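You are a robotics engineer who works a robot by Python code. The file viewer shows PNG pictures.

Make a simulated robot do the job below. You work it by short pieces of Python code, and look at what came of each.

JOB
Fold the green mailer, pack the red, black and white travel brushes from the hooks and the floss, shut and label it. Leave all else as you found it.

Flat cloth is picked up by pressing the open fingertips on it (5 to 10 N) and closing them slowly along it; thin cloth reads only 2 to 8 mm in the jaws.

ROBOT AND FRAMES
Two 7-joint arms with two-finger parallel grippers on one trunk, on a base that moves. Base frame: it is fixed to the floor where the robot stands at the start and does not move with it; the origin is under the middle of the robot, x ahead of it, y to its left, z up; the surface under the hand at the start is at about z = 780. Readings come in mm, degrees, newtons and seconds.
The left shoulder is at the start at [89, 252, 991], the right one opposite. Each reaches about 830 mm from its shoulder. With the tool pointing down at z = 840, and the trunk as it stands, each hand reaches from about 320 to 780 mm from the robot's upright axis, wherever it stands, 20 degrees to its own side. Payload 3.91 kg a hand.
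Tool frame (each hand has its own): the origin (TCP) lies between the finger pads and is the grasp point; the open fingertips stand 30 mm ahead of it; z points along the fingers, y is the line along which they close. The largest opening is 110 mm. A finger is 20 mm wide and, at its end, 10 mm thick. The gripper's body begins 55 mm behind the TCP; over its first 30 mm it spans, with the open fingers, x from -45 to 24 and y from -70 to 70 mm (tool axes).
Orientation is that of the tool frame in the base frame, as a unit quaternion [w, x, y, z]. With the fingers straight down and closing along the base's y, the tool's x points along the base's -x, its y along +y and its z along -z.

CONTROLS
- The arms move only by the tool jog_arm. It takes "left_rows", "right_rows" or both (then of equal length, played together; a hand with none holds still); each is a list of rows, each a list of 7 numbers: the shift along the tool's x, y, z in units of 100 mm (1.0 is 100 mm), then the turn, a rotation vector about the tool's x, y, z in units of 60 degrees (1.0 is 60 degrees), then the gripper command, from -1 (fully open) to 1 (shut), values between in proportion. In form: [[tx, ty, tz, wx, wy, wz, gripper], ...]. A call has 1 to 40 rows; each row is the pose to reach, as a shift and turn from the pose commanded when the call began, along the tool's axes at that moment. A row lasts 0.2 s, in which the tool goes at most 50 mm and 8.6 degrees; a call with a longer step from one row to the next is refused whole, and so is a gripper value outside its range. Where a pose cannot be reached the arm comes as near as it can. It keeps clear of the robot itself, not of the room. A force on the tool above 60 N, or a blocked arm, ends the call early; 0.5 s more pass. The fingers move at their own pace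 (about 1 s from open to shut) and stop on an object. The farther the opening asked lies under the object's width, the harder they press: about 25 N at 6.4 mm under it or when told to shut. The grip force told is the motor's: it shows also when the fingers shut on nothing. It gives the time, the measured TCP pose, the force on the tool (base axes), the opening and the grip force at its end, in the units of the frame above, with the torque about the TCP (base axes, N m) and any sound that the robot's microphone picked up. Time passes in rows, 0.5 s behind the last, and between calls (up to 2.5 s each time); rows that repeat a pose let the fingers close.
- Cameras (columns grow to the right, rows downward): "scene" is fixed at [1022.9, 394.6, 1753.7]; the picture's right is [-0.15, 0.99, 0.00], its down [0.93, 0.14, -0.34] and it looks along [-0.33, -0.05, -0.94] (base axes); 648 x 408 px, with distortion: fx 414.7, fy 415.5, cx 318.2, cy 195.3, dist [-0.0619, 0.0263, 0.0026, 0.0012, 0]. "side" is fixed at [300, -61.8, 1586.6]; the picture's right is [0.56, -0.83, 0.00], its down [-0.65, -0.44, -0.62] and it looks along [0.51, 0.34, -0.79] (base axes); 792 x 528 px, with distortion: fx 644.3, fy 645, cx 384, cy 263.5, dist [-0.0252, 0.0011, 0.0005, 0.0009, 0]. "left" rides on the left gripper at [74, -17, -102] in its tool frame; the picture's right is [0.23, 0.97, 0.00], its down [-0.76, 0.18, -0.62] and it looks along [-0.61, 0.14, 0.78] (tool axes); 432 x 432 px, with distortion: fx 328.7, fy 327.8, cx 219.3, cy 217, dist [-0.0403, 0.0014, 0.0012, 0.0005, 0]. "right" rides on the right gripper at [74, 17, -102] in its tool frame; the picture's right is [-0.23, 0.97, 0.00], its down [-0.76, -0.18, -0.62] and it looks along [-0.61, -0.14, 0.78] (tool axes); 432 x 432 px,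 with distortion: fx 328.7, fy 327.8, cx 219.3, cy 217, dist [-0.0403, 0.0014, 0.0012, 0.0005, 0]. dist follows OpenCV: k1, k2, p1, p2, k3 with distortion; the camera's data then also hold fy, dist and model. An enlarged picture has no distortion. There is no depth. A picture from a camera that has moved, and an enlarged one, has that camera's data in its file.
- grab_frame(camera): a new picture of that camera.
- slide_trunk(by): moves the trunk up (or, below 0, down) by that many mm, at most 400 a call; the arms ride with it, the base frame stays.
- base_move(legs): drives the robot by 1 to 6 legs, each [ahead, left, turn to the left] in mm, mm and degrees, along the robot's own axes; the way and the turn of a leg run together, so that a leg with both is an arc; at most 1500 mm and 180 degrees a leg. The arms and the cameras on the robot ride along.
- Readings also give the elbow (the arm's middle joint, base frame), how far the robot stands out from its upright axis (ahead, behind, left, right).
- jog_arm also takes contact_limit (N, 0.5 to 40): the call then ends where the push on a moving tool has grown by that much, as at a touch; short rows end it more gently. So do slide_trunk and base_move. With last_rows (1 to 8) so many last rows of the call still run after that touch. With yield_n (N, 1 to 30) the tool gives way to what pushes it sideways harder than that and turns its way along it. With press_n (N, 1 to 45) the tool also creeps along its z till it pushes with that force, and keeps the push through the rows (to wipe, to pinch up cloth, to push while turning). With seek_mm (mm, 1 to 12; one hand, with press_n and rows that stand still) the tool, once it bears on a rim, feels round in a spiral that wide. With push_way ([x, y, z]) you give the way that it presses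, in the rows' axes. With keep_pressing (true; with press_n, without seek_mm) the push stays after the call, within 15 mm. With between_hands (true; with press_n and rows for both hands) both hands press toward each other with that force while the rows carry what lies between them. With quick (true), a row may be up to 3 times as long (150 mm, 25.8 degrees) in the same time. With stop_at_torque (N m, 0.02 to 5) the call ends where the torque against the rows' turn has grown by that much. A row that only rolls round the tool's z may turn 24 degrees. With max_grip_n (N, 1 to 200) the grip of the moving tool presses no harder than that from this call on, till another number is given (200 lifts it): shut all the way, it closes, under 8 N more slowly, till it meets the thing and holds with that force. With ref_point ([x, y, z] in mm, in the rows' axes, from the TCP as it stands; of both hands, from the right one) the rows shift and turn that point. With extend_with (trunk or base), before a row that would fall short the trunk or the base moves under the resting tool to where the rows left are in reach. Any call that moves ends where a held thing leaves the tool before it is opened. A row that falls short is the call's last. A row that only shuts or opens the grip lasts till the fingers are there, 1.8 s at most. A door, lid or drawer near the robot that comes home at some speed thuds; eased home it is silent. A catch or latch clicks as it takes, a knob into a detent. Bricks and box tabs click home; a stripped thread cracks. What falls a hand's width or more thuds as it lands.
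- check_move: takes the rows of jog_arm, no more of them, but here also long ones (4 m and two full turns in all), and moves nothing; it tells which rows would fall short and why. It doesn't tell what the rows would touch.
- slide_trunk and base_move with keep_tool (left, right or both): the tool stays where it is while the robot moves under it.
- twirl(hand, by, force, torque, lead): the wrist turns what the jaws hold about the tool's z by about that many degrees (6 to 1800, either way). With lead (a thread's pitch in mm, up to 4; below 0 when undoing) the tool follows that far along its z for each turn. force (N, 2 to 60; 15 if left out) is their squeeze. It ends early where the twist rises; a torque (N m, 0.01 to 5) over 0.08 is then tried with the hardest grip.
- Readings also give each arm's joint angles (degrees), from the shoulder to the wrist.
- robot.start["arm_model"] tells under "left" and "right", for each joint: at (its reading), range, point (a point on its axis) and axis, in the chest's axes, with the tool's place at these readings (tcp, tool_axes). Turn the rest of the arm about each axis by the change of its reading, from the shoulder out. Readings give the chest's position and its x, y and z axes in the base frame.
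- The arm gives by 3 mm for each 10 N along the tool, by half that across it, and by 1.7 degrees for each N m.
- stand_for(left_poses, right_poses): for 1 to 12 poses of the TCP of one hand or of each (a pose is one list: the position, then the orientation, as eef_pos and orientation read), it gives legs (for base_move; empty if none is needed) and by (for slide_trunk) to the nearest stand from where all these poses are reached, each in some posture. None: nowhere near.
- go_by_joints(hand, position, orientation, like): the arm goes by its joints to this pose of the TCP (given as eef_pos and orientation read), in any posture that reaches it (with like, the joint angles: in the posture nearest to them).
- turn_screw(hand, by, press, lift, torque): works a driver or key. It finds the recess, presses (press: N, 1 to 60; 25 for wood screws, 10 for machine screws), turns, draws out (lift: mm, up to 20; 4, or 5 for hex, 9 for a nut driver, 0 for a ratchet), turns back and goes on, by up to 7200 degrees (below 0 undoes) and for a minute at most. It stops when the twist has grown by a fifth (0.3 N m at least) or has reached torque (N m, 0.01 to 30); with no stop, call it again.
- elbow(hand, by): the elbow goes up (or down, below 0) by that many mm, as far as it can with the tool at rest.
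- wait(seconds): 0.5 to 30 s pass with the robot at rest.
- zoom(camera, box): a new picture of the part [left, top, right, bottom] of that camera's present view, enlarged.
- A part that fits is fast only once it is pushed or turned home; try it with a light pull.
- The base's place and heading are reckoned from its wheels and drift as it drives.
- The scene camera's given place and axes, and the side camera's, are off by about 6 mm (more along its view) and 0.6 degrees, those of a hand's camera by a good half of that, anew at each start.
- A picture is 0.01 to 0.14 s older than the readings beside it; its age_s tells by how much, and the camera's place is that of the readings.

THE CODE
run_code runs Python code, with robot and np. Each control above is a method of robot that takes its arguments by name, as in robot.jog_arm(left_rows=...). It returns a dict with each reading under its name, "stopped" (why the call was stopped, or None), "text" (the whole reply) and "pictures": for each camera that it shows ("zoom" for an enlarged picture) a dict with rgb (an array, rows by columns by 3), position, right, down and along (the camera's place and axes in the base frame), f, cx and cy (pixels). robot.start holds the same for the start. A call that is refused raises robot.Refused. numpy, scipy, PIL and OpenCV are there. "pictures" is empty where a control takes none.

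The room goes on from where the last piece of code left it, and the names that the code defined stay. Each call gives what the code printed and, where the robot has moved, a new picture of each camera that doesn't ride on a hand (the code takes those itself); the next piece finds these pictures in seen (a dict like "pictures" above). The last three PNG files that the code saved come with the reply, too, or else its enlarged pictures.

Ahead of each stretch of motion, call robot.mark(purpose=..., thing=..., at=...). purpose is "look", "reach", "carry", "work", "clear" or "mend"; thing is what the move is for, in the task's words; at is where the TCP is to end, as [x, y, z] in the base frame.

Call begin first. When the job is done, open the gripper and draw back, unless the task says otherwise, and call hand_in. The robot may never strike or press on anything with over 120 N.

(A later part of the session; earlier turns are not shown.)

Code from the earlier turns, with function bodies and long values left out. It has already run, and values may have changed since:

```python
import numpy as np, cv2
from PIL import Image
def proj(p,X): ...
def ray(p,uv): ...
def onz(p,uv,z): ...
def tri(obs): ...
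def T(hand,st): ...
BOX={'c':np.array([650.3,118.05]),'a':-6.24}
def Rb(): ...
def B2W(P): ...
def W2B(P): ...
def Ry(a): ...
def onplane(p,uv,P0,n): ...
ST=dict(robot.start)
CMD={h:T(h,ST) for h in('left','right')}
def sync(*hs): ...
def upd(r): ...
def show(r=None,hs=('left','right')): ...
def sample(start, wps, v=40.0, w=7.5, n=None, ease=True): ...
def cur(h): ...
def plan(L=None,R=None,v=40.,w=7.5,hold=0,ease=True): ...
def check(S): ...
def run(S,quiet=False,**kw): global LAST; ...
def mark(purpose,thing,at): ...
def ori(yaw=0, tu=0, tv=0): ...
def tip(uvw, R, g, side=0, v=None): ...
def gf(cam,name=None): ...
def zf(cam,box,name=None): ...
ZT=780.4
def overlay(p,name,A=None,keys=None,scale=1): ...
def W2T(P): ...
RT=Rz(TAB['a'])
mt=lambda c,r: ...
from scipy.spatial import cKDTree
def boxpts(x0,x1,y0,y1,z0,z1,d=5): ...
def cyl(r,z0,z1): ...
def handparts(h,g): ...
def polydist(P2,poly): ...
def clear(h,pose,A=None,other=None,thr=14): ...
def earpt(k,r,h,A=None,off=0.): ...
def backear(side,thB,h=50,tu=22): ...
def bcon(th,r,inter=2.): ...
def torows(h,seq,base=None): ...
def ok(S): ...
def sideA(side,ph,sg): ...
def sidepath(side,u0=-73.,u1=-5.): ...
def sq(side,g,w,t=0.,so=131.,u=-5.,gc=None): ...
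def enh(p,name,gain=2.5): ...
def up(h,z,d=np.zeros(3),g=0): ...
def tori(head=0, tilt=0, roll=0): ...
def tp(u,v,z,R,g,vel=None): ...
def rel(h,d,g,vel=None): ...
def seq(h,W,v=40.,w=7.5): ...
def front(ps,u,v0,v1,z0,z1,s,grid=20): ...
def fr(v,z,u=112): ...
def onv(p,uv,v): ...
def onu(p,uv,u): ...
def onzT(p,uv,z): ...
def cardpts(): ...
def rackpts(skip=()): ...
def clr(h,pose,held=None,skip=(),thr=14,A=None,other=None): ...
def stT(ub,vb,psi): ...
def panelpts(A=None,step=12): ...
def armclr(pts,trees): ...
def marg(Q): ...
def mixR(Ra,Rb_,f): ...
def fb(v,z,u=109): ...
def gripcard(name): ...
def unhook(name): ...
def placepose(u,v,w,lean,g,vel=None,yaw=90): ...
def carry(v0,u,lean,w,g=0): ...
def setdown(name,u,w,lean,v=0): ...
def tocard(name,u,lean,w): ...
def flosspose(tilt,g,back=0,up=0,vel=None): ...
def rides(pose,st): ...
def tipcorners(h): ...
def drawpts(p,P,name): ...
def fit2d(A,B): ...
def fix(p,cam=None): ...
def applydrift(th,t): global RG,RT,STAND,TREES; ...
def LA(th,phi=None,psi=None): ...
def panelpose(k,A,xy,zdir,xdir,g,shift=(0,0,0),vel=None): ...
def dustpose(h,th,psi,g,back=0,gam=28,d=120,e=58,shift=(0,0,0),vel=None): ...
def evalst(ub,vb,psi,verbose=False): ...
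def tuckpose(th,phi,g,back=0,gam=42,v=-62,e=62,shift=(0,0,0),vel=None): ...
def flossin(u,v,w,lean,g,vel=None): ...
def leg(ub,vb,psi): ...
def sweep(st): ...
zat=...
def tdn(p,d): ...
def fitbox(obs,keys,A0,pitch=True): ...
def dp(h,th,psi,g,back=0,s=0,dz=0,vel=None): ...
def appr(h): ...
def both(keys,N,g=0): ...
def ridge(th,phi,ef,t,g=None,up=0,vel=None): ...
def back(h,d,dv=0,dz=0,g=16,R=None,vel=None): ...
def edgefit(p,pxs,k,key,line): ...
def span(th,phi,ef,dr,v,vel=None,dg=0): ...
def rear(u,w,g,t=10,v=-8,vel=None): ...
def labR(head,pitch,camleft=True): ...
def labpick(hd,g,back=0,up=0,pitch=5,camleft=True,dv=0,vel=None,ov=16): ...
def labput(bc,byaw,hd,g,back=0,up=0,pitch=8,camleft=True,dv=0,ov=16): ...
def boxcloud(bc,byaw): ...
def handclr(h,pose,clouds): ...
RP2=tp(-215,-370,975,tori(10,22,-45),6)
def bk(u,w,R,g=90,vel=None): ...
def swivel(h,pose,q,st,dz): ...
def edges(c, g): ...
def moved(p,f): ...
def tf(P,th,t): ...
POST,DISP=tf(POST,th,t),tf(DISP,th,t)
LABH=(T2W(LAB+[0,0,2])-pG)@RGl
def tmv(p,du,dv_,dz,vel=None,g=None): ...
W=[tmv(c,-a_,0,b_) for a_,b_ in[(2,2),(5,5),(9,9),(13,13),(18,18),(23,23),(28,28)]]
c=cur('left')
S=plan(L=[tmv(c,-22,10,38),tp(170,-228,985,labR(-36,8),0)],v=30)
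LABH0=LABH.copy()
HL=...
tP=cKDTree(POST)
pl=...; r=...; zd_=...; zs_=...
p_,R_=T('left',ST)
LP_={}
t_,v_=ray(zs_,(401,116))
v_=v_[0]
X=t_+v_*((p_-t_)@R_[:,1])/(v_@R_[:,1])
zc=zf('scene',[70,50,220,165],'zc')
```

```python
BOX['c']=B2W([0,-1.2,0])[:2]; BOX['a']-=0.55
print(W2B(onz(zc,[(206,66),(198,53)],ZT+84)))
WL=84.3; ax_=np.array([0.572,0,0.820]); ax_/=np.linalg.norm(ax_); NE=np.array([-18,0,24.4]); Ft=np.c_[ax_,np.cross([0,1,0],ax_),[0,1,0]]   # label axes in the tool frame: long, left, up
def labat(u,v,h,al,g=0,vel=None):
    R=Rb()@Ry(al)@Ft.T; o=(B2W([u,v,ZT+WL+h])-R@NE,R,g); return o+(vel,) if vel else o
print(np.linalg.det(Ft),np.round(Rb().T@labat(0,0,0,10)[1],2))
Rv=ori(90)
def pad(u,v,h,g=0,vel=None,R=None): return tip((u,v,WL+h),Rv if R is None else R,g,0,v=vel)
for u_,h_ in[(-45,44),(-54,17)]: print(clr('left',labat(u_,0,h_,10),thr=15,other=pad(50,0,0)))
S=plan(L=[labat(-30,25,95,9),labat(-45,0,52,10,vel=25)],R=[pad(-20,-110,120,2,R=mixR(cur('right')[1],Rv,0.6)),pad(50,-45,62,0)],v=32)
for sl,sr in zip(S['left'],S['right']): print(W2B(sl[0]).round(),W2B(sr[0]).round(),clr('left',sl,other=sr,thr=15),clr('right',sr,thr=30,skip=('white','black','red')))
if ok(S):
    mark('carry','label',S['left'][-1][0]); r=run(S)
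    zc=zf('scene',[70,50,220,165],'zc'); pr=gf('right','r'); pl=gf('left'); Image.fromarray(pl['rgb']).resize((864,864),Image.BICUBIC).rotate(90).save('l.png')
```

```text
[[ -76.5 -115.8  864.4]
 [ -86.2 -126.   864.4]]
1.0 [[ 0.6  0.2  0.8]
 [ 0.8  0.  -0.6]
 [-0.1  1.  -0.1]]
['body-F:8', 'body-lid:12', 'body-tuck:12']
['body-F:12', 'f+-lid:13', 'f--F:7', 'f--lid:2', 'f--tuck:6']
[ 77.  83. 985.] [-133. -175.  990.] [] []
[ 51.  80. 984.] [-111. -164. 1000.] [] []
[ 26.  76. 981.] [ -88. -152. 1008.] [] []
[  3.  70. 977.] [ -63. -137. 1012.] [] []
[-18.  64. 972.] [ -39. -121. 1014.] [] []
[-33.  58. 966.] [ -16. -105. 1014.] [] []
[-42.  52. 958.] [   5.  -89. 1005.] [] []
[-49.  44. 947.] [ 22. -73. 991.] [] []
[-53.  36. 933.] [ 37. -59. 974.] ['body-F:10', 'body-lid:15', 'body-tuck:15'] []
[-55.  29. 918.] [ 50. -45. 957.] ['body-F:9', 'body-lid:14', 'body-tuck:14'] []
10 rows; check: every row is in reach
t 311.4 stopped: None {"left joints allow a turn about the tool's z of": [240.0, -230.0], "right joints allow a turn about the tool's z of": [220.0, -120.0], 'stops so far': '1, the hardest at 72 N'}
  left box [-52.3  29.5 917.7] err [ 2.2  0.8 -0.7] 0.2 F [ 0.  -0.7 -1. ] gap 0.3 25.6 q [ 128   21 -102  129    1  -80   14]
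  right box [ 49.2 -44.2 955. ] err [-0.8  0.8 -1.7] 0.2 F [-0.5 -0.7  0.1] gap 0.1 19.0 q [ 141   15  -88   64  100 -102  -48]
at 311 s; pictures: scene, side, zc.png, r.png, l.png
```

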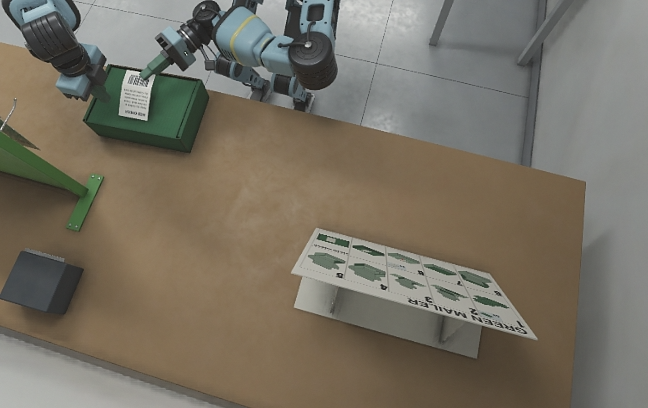

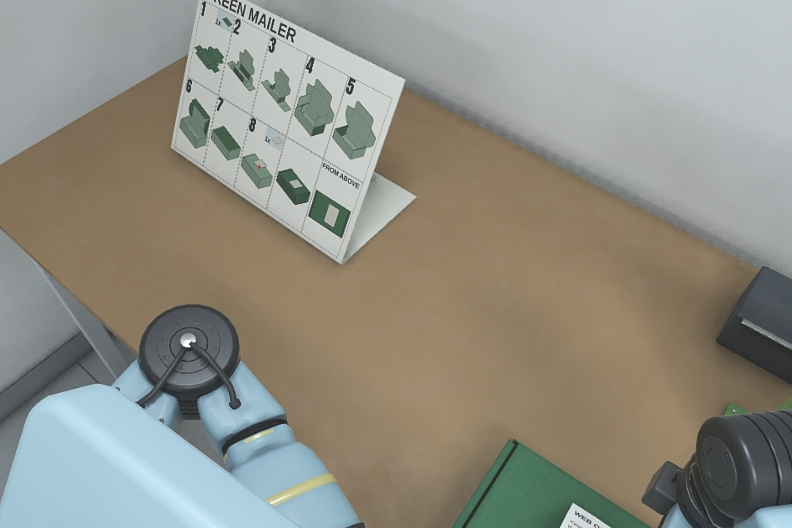

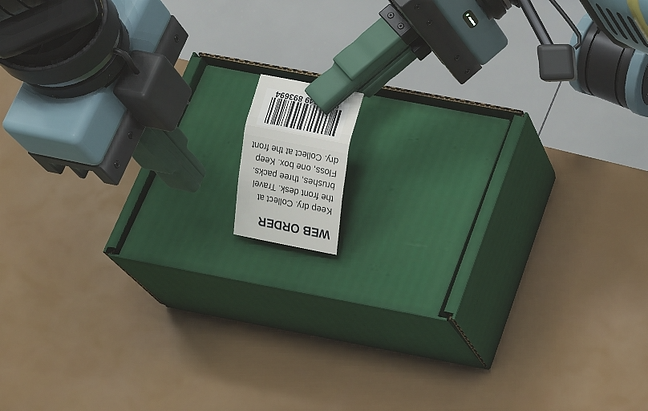

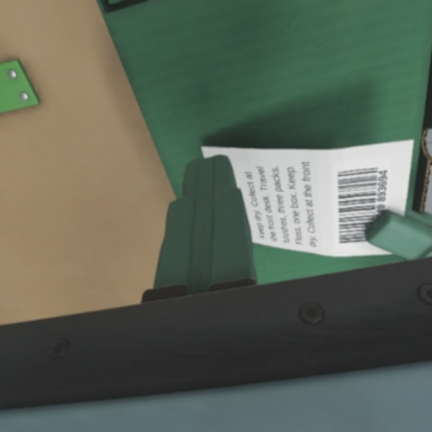

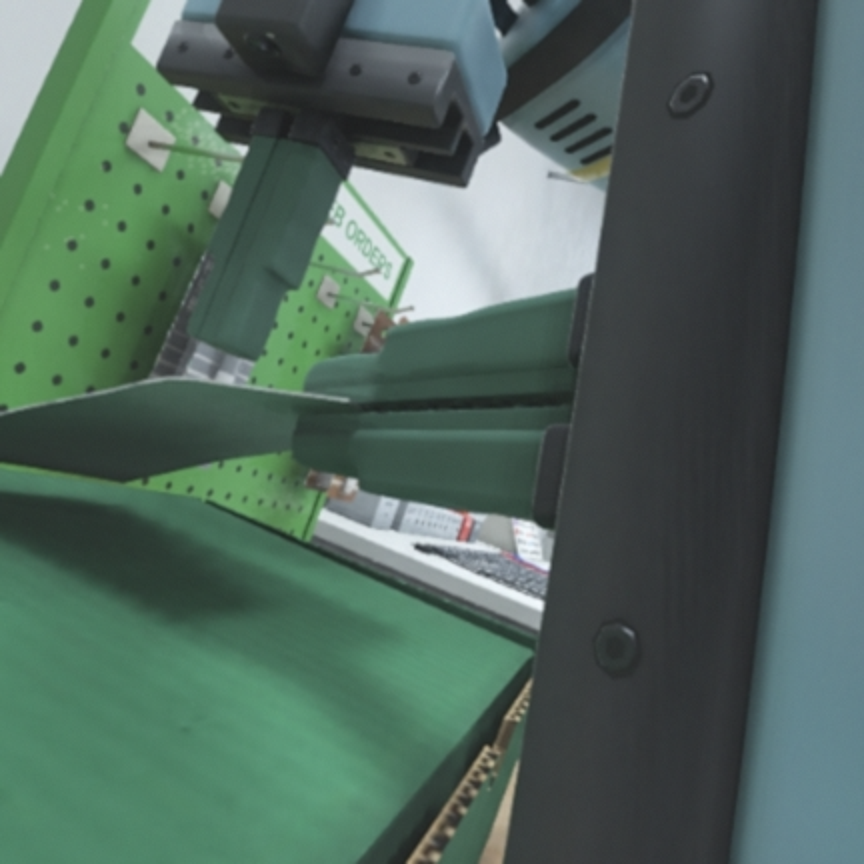

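```python
zd=zf('side',[440,420,660,528],'zd')
Lc=W2B(onz(zc,[(206,66),(511,119),(441,312),(121,251)],ZT+84)); print(Lc,Lc.mean(0))
for nm,a,b in[('fr',(235,235),(201,146.5)),('nr',(261,74),(413.5,140))]:
    X,e=tri([(zc,a),(pr,b)]); print(nm,W2B(X)-[0,0,ZT],e)
p_,R_=T('left',ST); print({k:np.round(W2B(p_+R_@v)-[0,0,ZT],1).tolist() for k,v in LP_.items()})
print('far by scene',W2B(onz(zc,[(235,235),(337,255)],ZT+92)),'near',W2B(onz(zc,[(261,74),(364,93)],ZT+135.5)))
print('right cam: lid right-rear corner',W2B(onz(pr,[(108,12)],ZT+85)))
```

```text
[[ -76.5 -115.8  864.4]
 [ -78.4  120.9  864.4]
 [  82.3  120.7  864.4]
 [  82.8 -117.2  864.4]] [  2.5   2.2 864.4]
fr [ 60.2 -35.   95.7] [0.926734314456008, 0.9267343144560525]
nr [-44.6 -35.  137.2] [1.2300088420141704, 1.2300088420142956]
{'nr': [-43.2, -37.7, 134.7], 'kr': [-5.5, -37.5, 129.1], 'fr': [61.4, -38.5, 92.2], 'fl': [61.6, 37.8, 91.4], 'kl': [-4.9, 39.2, 129.9], 'nl': [-42.7, 39.2, 135.6]}
far by scene [[ 57.7 -37.1 872.4]
 [ 58.1  39.  872.4]] near [[-47.1 -36.6 915.9]
 [-46.8  39.4 915.9]]
right cam: lid right-rear corner [[  88.8 -114.3  865.4]]
at 311 s; pictures: zd.png
```

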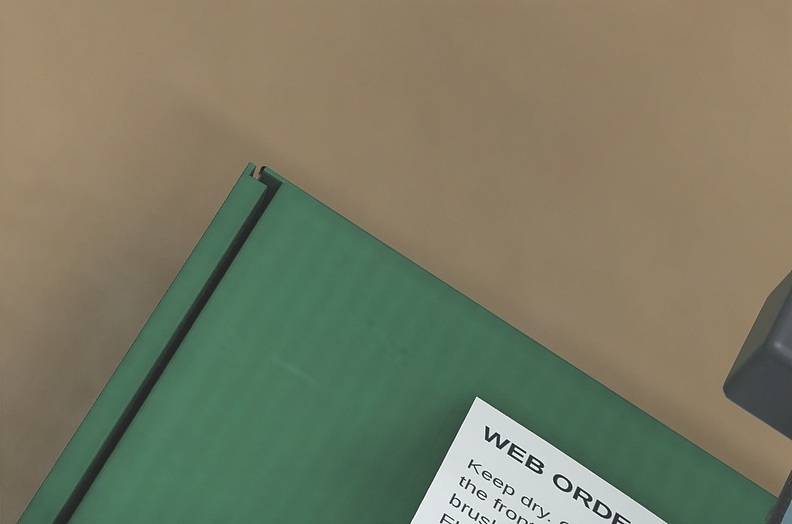

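```python
SL=sample(cur('left'),[labat(-43.5,0.5,44,10),labat(-49.5,0.5,30,10),labat(-52.5,0.5,17.5,10)],7,5)
SR=sample(cur('right'),[pad(52,-15,45),pad(52,1,20)],10,5,n=len(SL))+sample(pad(52,1,20),[pad(52,1,6),pad(52,1,-3.5,vel=4)],8,5)
S={'left':SL+[SL[-1]]*(len(SR)-len(SL)),'right':SR}
if ok(S):
    mark('carry','label',SL[-1][0]); r=run(S); print(r.get('heard'))
    zc=zf('scene',[70,50,220,165],'zc'); pr=gf('right','r'); pl=gf('left'); Image.fromarray(pl['rgb']).resize((864,864),Image.BICUBIC).rotate(90).save('l.png')
```

```text
11 rows; check: every row is in reach
t 313.8 stopped: None {"left joints allow a turn about the tool's z of": [140.0, -240.0], "right joints allow a turn about the tool's z of": [220.0, -120.0], 'stops so far': '1, the hardest at 72 N'}
  left box [-59.6  29.4 884.3] err [2.5 0.2 0.4] 0.2 F [ 4.1 -0.9 -0.2] gap 0.3 24.7 q [ 123   20 -105  128   -6  -81   16]
  right box [ 51.9   2.5 895.3] err [-0.1  1.5  4.1] 0.3 F [-1.3  2.  12.2] gap 0.1 18.9 q [134  10 -88  65  96 -96 -43]
None
at 314 s; pictures: scene, side, zc.png, r.png, l.png
```

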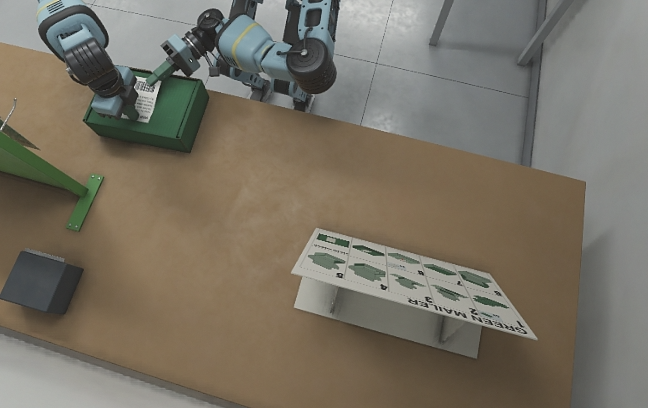

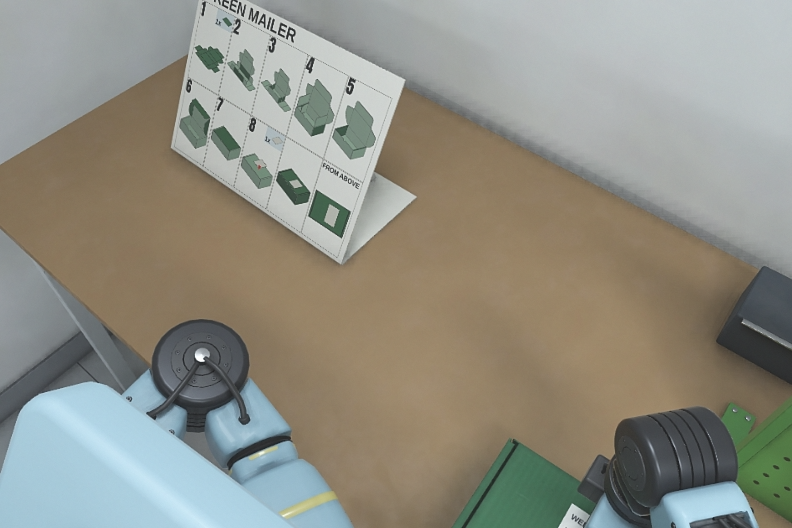

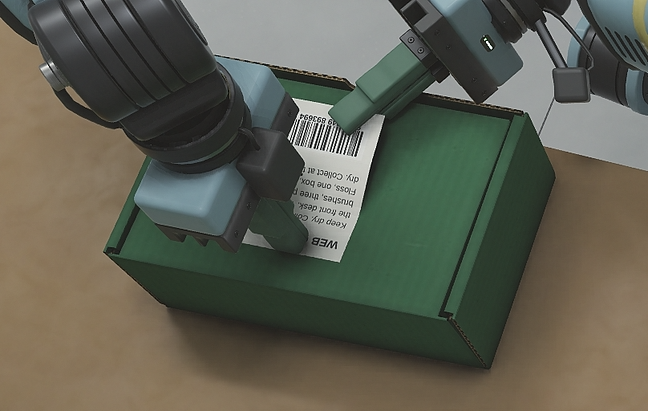

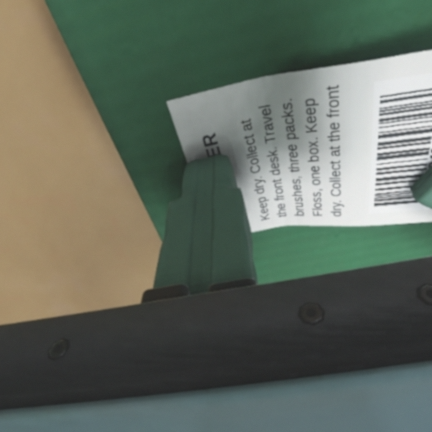

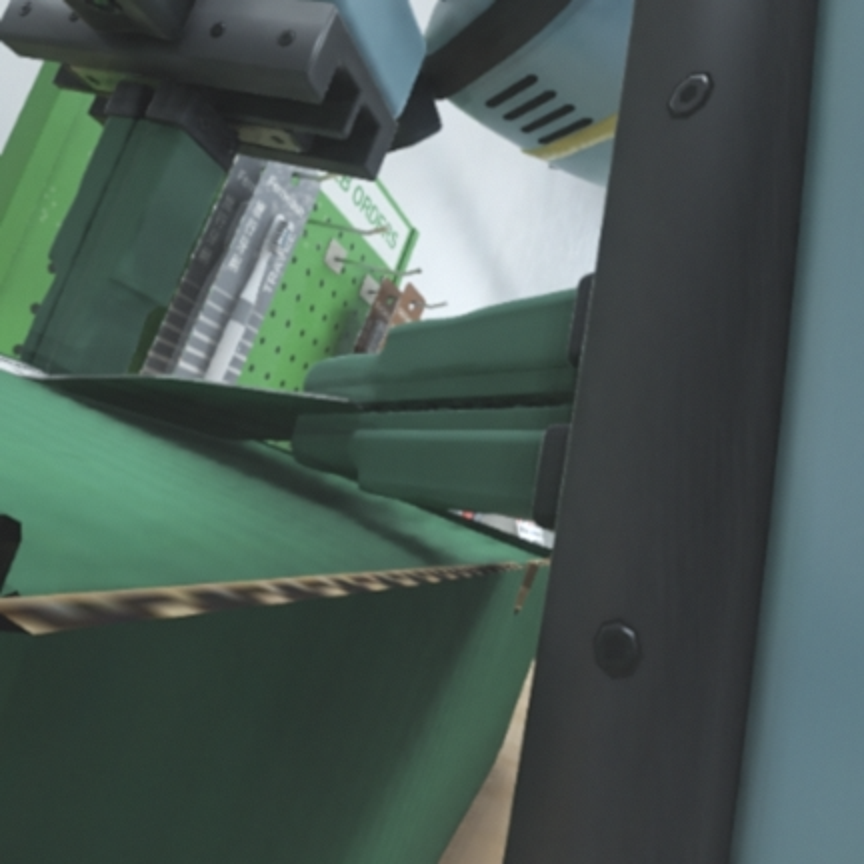

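```python
sync('left'); c=cur('left')
def bmv(p,du,dv_,dz,g,vel=None,R=None):
    o=(p[0]+Rb()@np.array([du,dv_,dz],float),p[1] if R is None else R,g); return o+(vel,) if vel else o
S={'left':[bmv(c,0,0,1.5,4),bmv(c,0,0,3.5,9),bmv(c,-1,0,4,10)]+sample(bmv(c,-1,0,4,10),[bmv(c,-30,8,5,10,10),bmv(c,-48,50,30,20,28),bmv(c,-50,170,80,40,R=labR(-15,25))],35,7)}
print([x for x in[clr('left',s,thr=3,other=cur('right')) for s in S['left']] if x])
if ok(S):
    mark('clear','label',S['left'][-1][0]); r=run(S); show(r,('right',))
    zc=zf('scene',[70,50,220,165],'zc'); pr=gf('right','r')
```

```text
[['f--lid:2'], ['f--lid:1'], ['f--lid:1'], ['f--lid:2'], ['f--lid:2'], ['f--lid:2', 'f--tuck:3']]
13 rows; check: left hand would fall short: row 9, 10, 11, 12, 13 (row 9: joint 4 at its end (1 is at the shoulder); short by 10.0 mm and 1.0 degrees; the last pose is in reach with the trunk moved by 200.0 mm; with extend_with the robot looks for a place from which the rows are in reach)
at 314 s; pictures: scene, side
```

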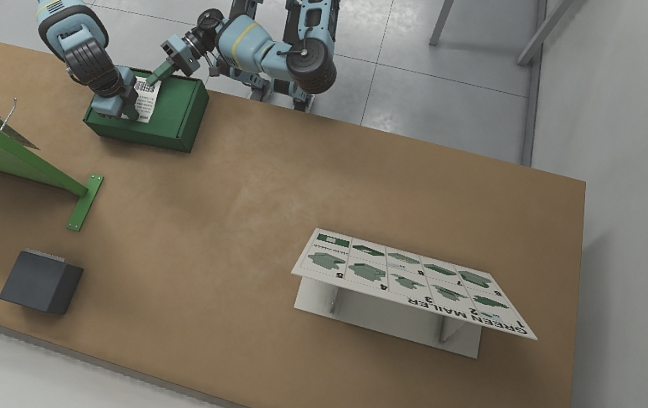

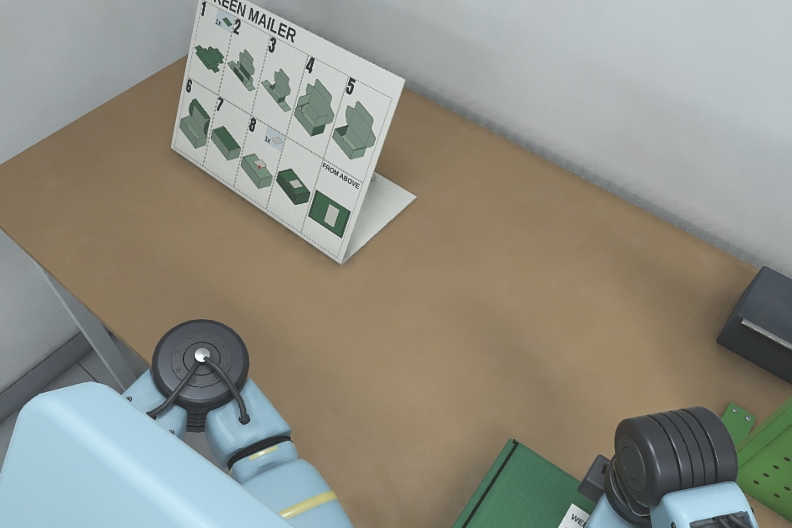

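```python
S={'left':[bmv(c,0,0,1.5,4),bmv(c,0,0,3.5,9),bmv(c,-1,0,4,10)]+sample(bmv(c,-1,0,4,10),[bmv(c,-30,6,5,10,10),bmv(c,-32,28,42,20,28,R=labR(-33,18)),bmv(c,-10,130,80,45,R=labR(-28,38)),bmv(c,15,250,85,70,R=labR(-20,52))],38,7)}
print([x for x in[clr('left',s,thr=6,other=cur('right')) for s in S['left'][5:]] if x])
if ok(S):
    mark('clear','label',S['left'][-1][0]); r=run(S); show(r,('right',))
    zc=zf('scene',[70,50,220,165],'zc'); pr=gf('right','r')
```

```text
[['f--F:3', 'f--lid:2', 'f--tuck:2'], ['f--F:3', 'f--lid:3', 'f--tuck:3']]
16 rows; check: every row is in reach
t 318.0 stopped: None {"left joints allow a turn about the tool's z of": [140.0, -200.0], 'stops so far': '1, the hardest at 72 N'}
  left box [-45.2 277.6 969.5] err [-0.6 -1.8  0.2] 0.2 F [ 0.1  1.4 -0.3] gap 70.0 0.1 q [148  60 -89 134  80 -78 -29]
t 318.0 stopped: None {"left joints allow a turn about the tool's z of": [140.0, -200.0], 'stops so far': '1, the hardest at 72 N'}
  right box [ 51.9   2.5 895.1] err [-0.1  1.5  3.9] 0.3 F [-0.3  1.5 10.6] gap 0.1 18.9 q [135  10 -88  65  96 -96 -43]
at 318 s; pictures: scene, side, zc.png, r.png
```

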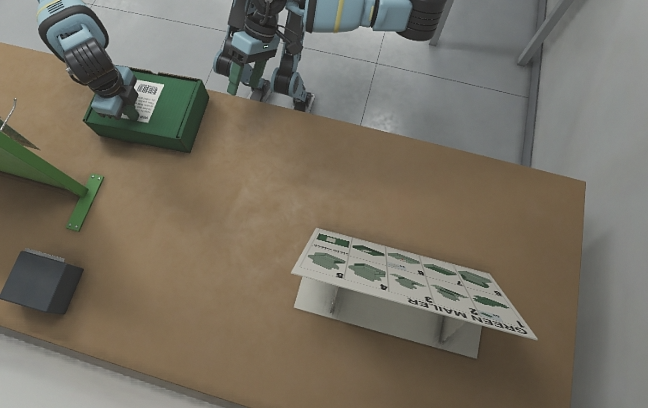

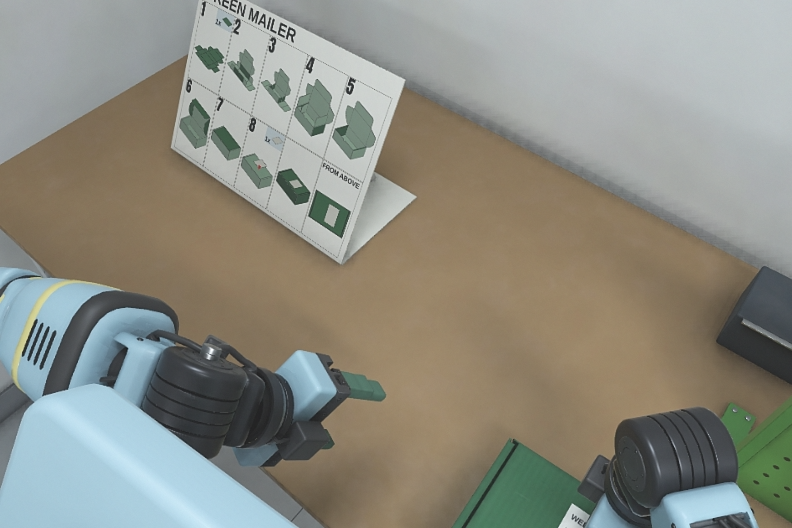

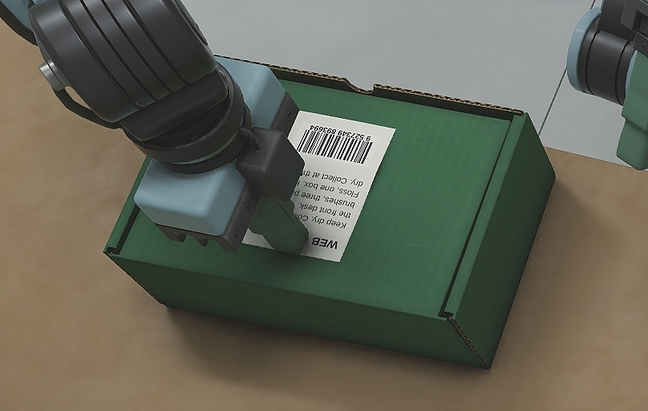

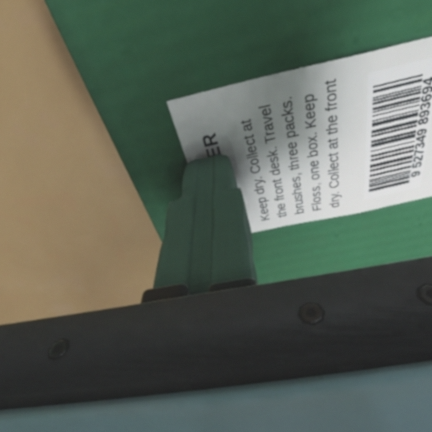

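```python
import inspect
print(cur('right'))
print(cur('left'))
zf('scene',[70,50,220,165],'zc')
```

```text
(array([ 585.7, -144.4,  891.2]), array([[-0.1, -1. ,  0. ],
       [-1. ,  0.1,  0. ],
       [-0. ,  0. , -1. ]]), np.float64(0.0))
(array([507. , 139.6, 969.3]), array([[ 0.5,  0.7,  0.5],
       [ 0.9, -0.4, -0.3],
       [ 0. ,  0.6, -0.8]]), np.float64(70.0))
at 318 s; pictures: zc.png
```

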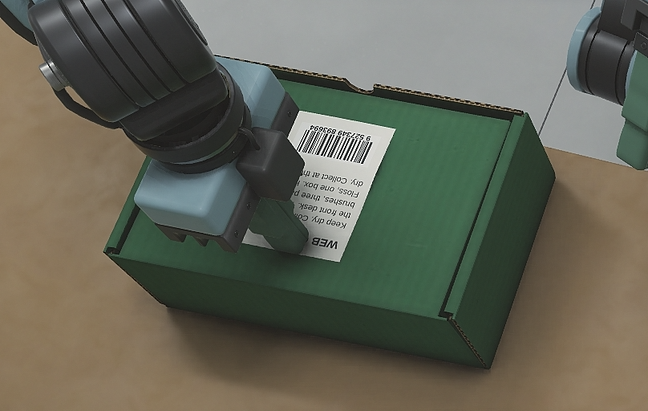

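```python
w=[pad(48,1,7,vel=12),pad(8,1,7,vel=25),pad(3,1,1,vel=8),pad(3,1,-4,vel=4)]
S=plan(R=w,hold=1)
print(len(S['right']),ok(S))
mark('work','label',w[-1][0])
r=run(S)
zf('scene',[70,50,220,165],'zc')
```

```text
7 rows; check: every row is in reach
7 True
t 319.5 stopped: None {"right joints allow a turn about the tool's z of": [210.0, -130.0], 'stops so far': '1, the hardest at 72 N'}
  right box [  3.    1.  894.5] err [-0.   0.   3.8] 0.4 F [ 0.4  0.  10.3] gap 0.1 18.9 q [135  17 -88  81  97 -96 -33]
at 320 s; pictures: scene, side, zc.png
```

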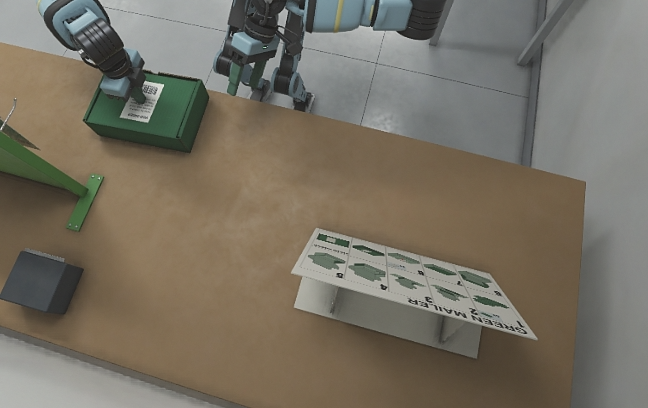

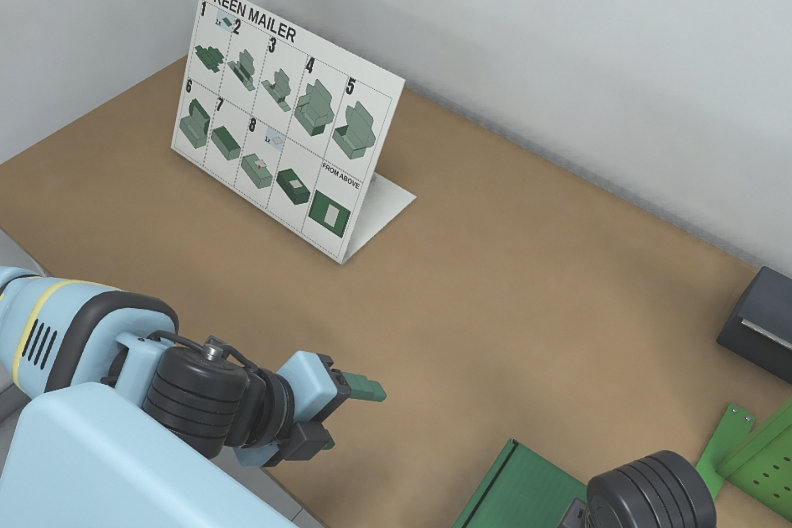

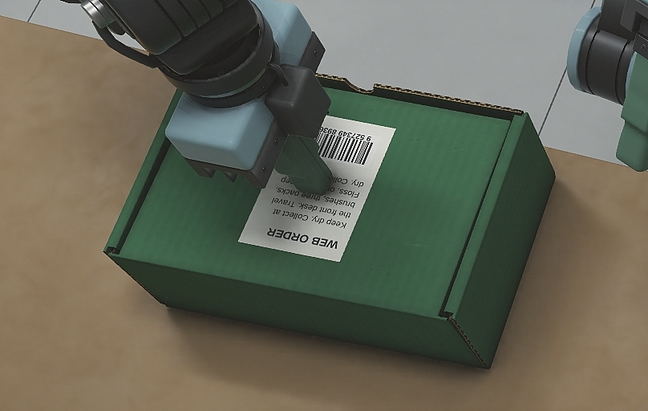

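```python
w=[pad(0,1,6,vel=12),pad(-33,1,6,vel=25),pad(-37,1,0,vel=8),pad(-37,1,-4.5,vel=4)]
S=plan(R=w,hold=1)
print(len(S['right']),ok(S))
mark('work','label',w[-1][0])
r=run(S)
zf('scene',[70,50,220,165],'zc')
```

```text
6 rows; check: every row is in reach
6 True
t 320.8 stopped: None {"right joints allow a turn about the tool's z of": [200.0, -140.0], 'stops so far': '1, the hardest at 72 N'}
  right box [-37.4   1.4 892.4] err [-0.4  0.4  2.2] 0.4 F [-0.3 -1.   8.7] gap 0.1 19.2 q [135  21 -88  92  99 -95 -26]
at 321 s; pictures: scene, side, zc.png
```

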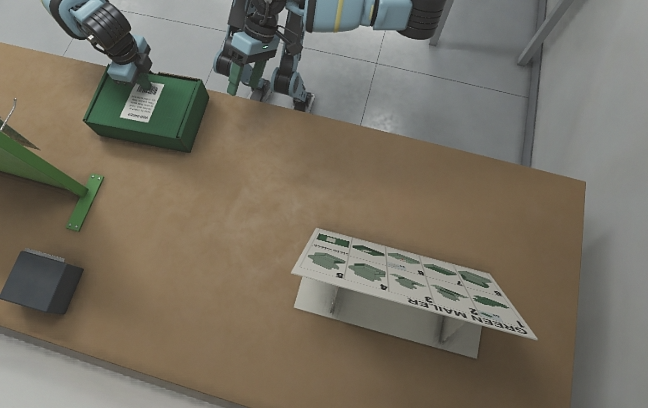

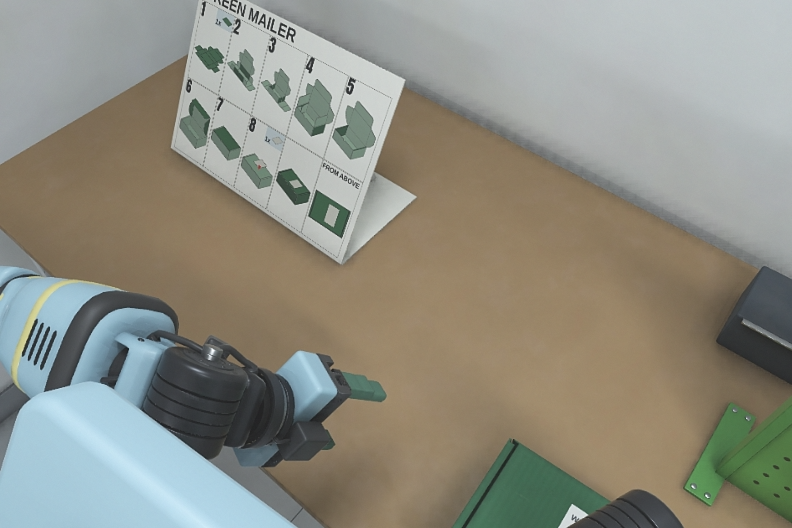

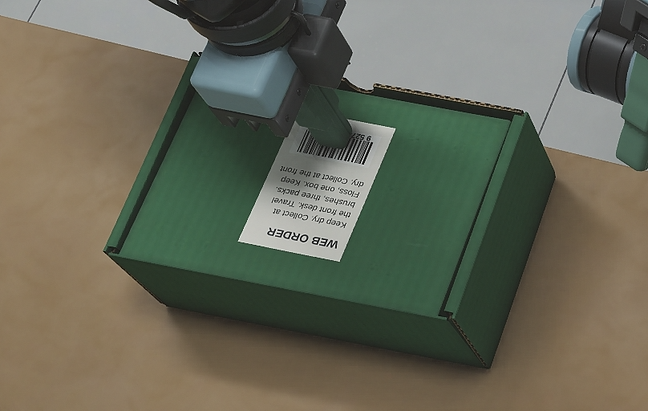

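```python
print(W2T(CMD['right'][0]))
try: print('RP2',RP2, W2T(RP2[0]))
except Exception as e: print(e)
w=[pad(-37,1,14,g=0,vel=18),pad(-48,-8,60,g=40,vel=35),tp(-215,-345,985,Rv,100,40)]
S=plan(R=w)
print(len(S['right']),ok(S))
for s in S['right']: print(np.round(W2T(s[0])),round(float(s[2])))
print(check(S)['text'])
```

```text
[-119.9 -271.9  890.2]
RP2 (array([ 395.3, -223.9,  975. ]), array([[-0.6, -0.7,  0.4],
       [-0.7,  0.7,  0. ],
       [-0.3, -0.3, -0.9]]), 6) [-210.2 -369.   975. ]
7 rows; check: every row is in reach
7 True
[-120. -272.  902.] 0
[-121. -273.  919.] 9
[-126. -278.  944.] 29
[-136. -286.  961.] 49
[-158. -303.  974.] 68
[-186. -323.  981.] 85
[-215. -345.  985.] 100
7 rows; check: every row is in reach
every row is in reach
at 321 s; pictures: scene, side
```

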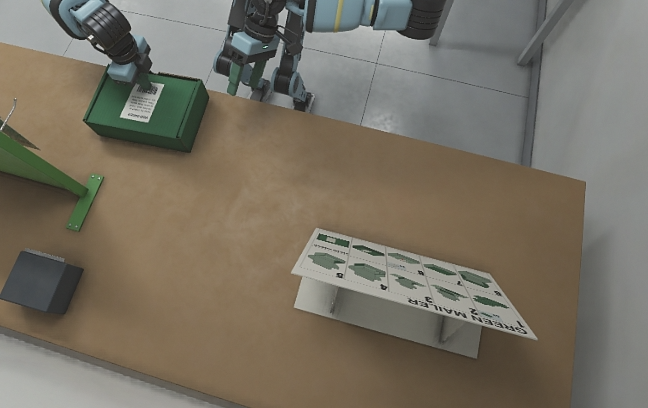

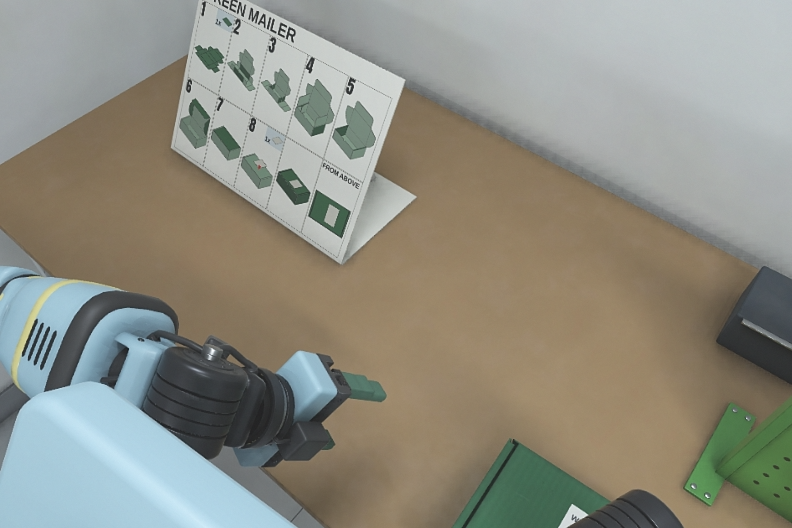

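```python
w=[pad(-37,1,14,g=0,vel=18),pad(-48,-8,60,g=40,vel=35),tp(-215,-345,985,Rv,109,40)]
S=plan(R=w)
mark('clear','label',w[-1][0])
r=run(S)
zf('scene',[70,50,220,165],'zc')
p=gf('right','r')
p=gf('left','l')
```

```text
t 322.8 stopped: None {"right joints allow a turn about the tool's z of": [200.0, -150.0], 'stops so far': '1, the hardest at 72 N'}
  right box [-136.1  -65.9  984.2] err [ 0.3  0.3 -0.8] 0.2 F [ 0.6 -0.7  0.4] gap 109.3 0.1 q [ 145   37  -80  112  112 -104  -19]
at 323 s; pictures: scene, side, zc.png, r.png, l.png
```

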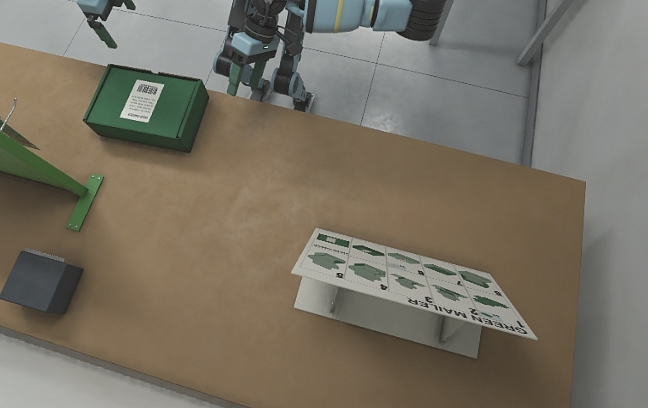

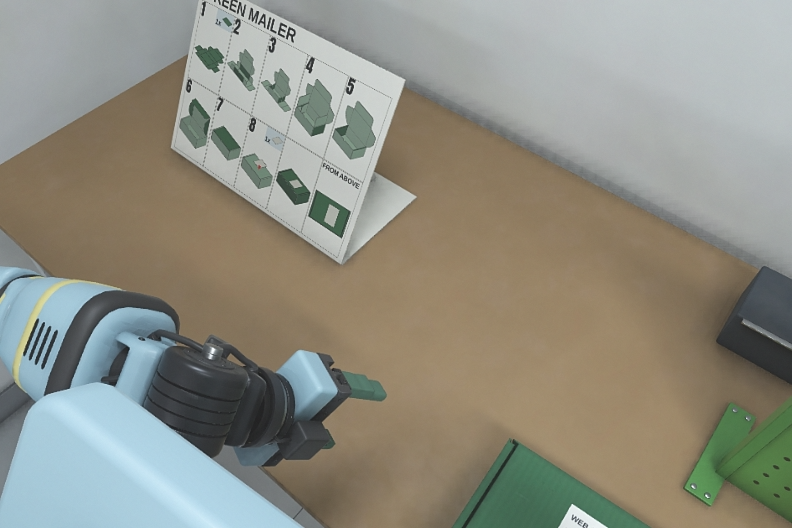

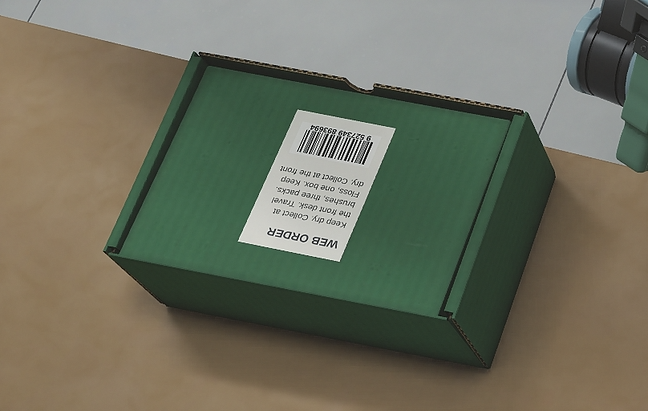

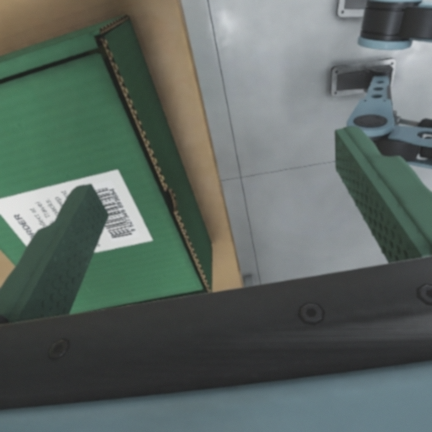

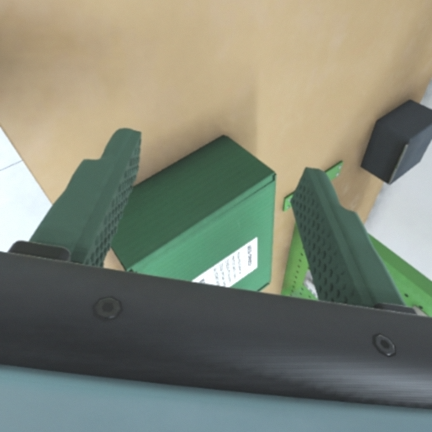

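```python
from PIL import Image
a=zf('side',[235,120,375,245])['rgb']
Image.fromarray(a).save('card.png')
s0=robot.start['pictures']
n1=gf('scene')['rgb']; n2=gf('side')['rgb']
Image.fromarray(np.vstack([s0['scene']['rgb'],n1])).save('cmp1.png')
Image.fromarray(np.vstack([s0['side']['rgb'],n2])).save('cmp2.png')
```

```text
at 323 s; pictures: card.png, cmp1.png, cmp2.png
```

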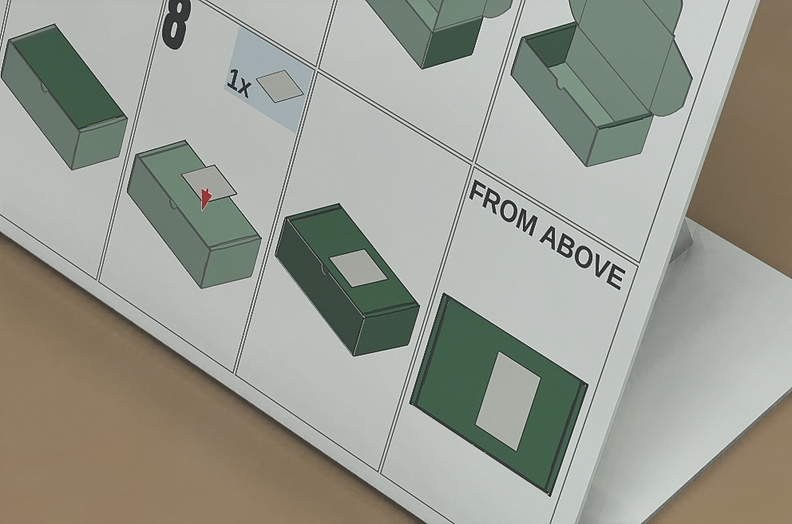

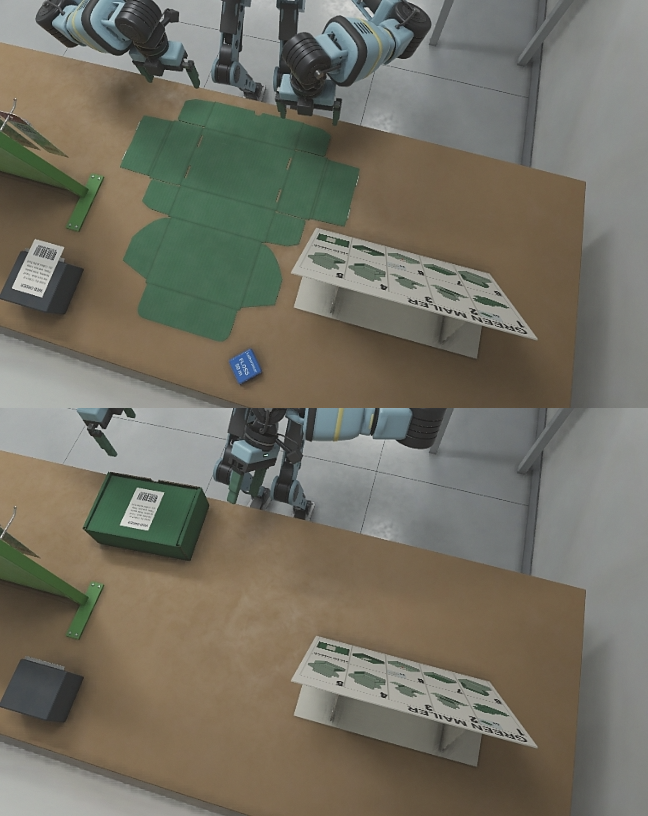

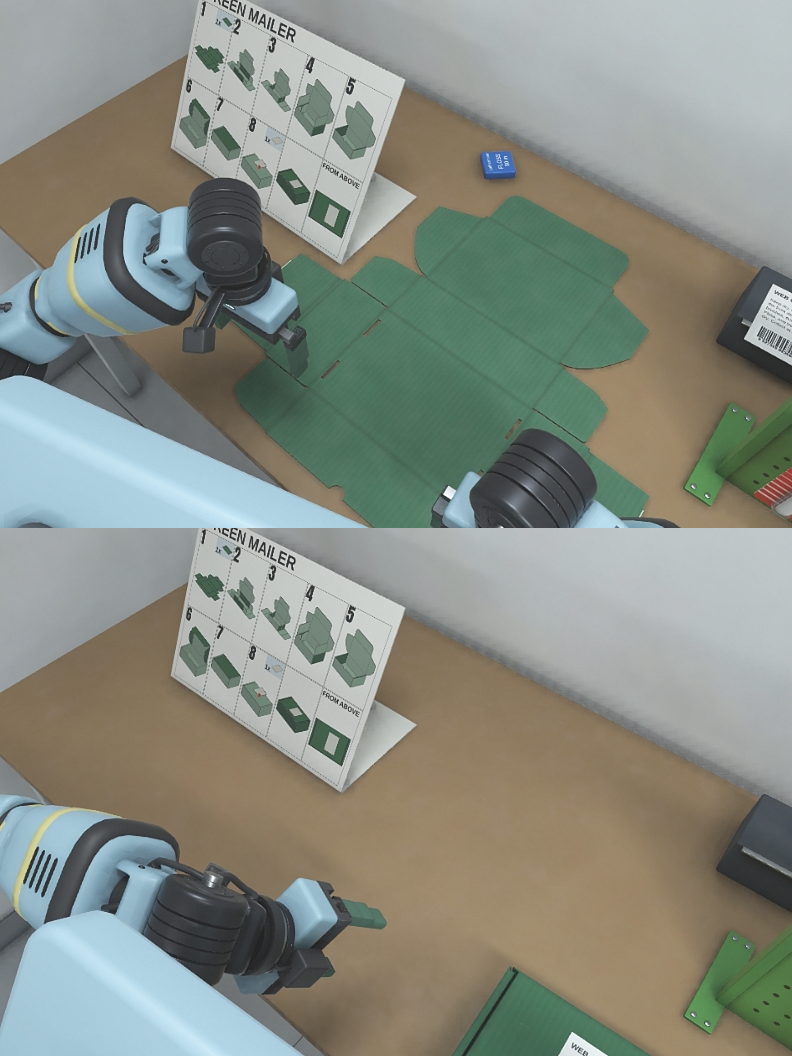

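```python
import cv2
p=zf('side',[295,180,365,245]); a=p['rgb']; Image.fromarray(a).save('card.png'); print(a.shape)
p2=zf('scene',[75,55,215,160]); Image.fromarray(p2['rgb']).save('zc.png'); print(p2['rgb'].shape)
def quad(m):
    m=cv2.morphologyEx(m.astype(np.uint8),cv2.MORPH_CLOSE,np.ones((7,7),np.uint8))
    cs,_=cv2.findContours(m,cv2.RETR_EXTERNAL,cv2.CHAIN_APPROX_NONE); c=max(cs,key=cv2.contourArea)
    h=cv2.convexHull(c); return cv2.approxPolyDP(h,0.03*cv2.arcLength(h,True),True)[:,0,:].astype(np.float32),c
g=a.astype(int).sum(2)/3
q,c=quad(g<110); print(q)
M=np.zeros(g.shape,np.uint8); cv2.fillConvexPoly(M,q.astype(np.int32),1); M=cv2.erode(M,np.ones((15,15),np.uint8))
ql,_=quad((g>130)&(M>0)); print(ql)
```

```text
(524, 792, 3)
(411, 648, 3)
[[283.  79.]
 [563. 254.]
 [490. 471.]
 [219. 292.]]
[[391. 192.]
 [471. 243.]
 [425. 382.]
 [347. 332.]]
at 323 s; pictures: card.png, zc.png
```

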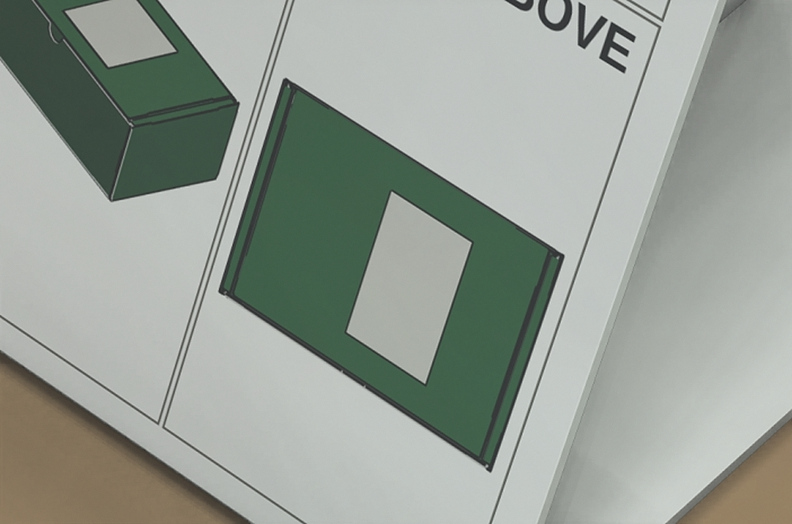

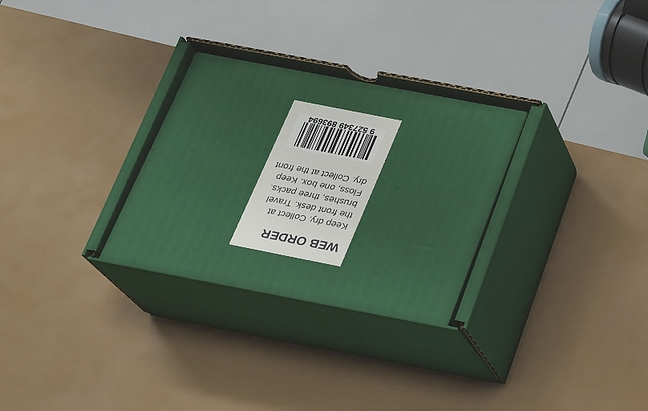

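```python
def rect(q,ql,W,D):
    H=cv2.getPerspectiveTransform(np.float32(q),np.float32([[-W/2,D/2],[W/2,D/2],[W/2,-D/2],[-W/2,-D/2]]))
    o=cv2.perspectiveTransform(np.float32(ql)[None],H)[0]; return o,o.mean(0)
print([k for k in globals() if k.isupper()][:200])
rp=[(540,101),(184,37),(82,254),(455,330)]
P=np.array([W2B(onz(p2,x,ZT+WL)) if True else 0 for x in rp]) if False else None
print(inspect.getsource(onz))
o,c=rect(q,ql,1,1); print(o,c)
# real: far-left, far-right, near-right, near-left as seen from the box front
o,c=rect([(457,329),(82,254),(184,37),(543,102)],[(340,266),(229,244),(294,100),(402,120)],1,1); print(o,c)
```

```text
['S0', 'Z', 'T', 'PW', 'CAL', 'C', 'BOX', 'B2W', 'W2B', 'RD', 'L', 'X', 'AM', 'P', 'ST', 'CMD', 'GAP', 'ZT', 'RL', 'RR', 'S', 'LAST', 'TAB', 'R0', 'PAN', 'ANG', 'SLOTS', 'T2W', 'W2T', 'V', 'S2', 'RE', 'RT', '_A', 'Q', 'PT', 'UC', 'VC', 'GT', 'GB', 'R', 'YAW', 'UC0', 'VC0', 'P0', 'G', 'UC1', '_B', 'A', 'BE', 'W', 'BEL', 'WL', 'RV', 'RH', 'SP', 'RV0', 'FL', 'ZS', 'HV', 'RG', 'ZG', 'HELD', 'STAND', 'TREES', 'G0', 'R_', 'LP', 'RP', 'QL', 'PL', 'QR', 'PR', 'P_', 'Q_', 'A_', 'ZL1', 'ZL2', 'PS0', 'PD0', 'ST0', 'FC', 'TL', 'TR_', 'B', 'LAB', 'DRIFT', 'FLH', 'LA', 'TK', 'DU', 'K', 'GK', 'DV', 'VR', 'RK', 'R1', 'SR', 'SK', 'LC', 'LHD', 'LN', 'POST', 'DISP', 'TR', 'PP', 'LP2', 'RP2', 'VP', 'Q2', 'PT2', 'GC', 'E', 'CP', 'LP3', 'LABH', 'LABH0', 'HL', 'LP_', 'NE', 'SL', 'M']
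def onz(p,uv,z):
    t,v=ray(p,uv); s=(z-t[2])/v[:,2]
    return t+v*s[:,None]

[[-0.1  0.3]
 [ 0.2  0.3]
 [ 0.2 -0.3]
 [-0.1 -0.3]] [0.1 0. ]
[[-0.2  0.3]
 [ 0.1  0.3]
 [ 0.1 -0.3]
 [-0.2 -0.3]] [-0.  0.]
at 323 s; pictures: none, as the robot has not moved
```

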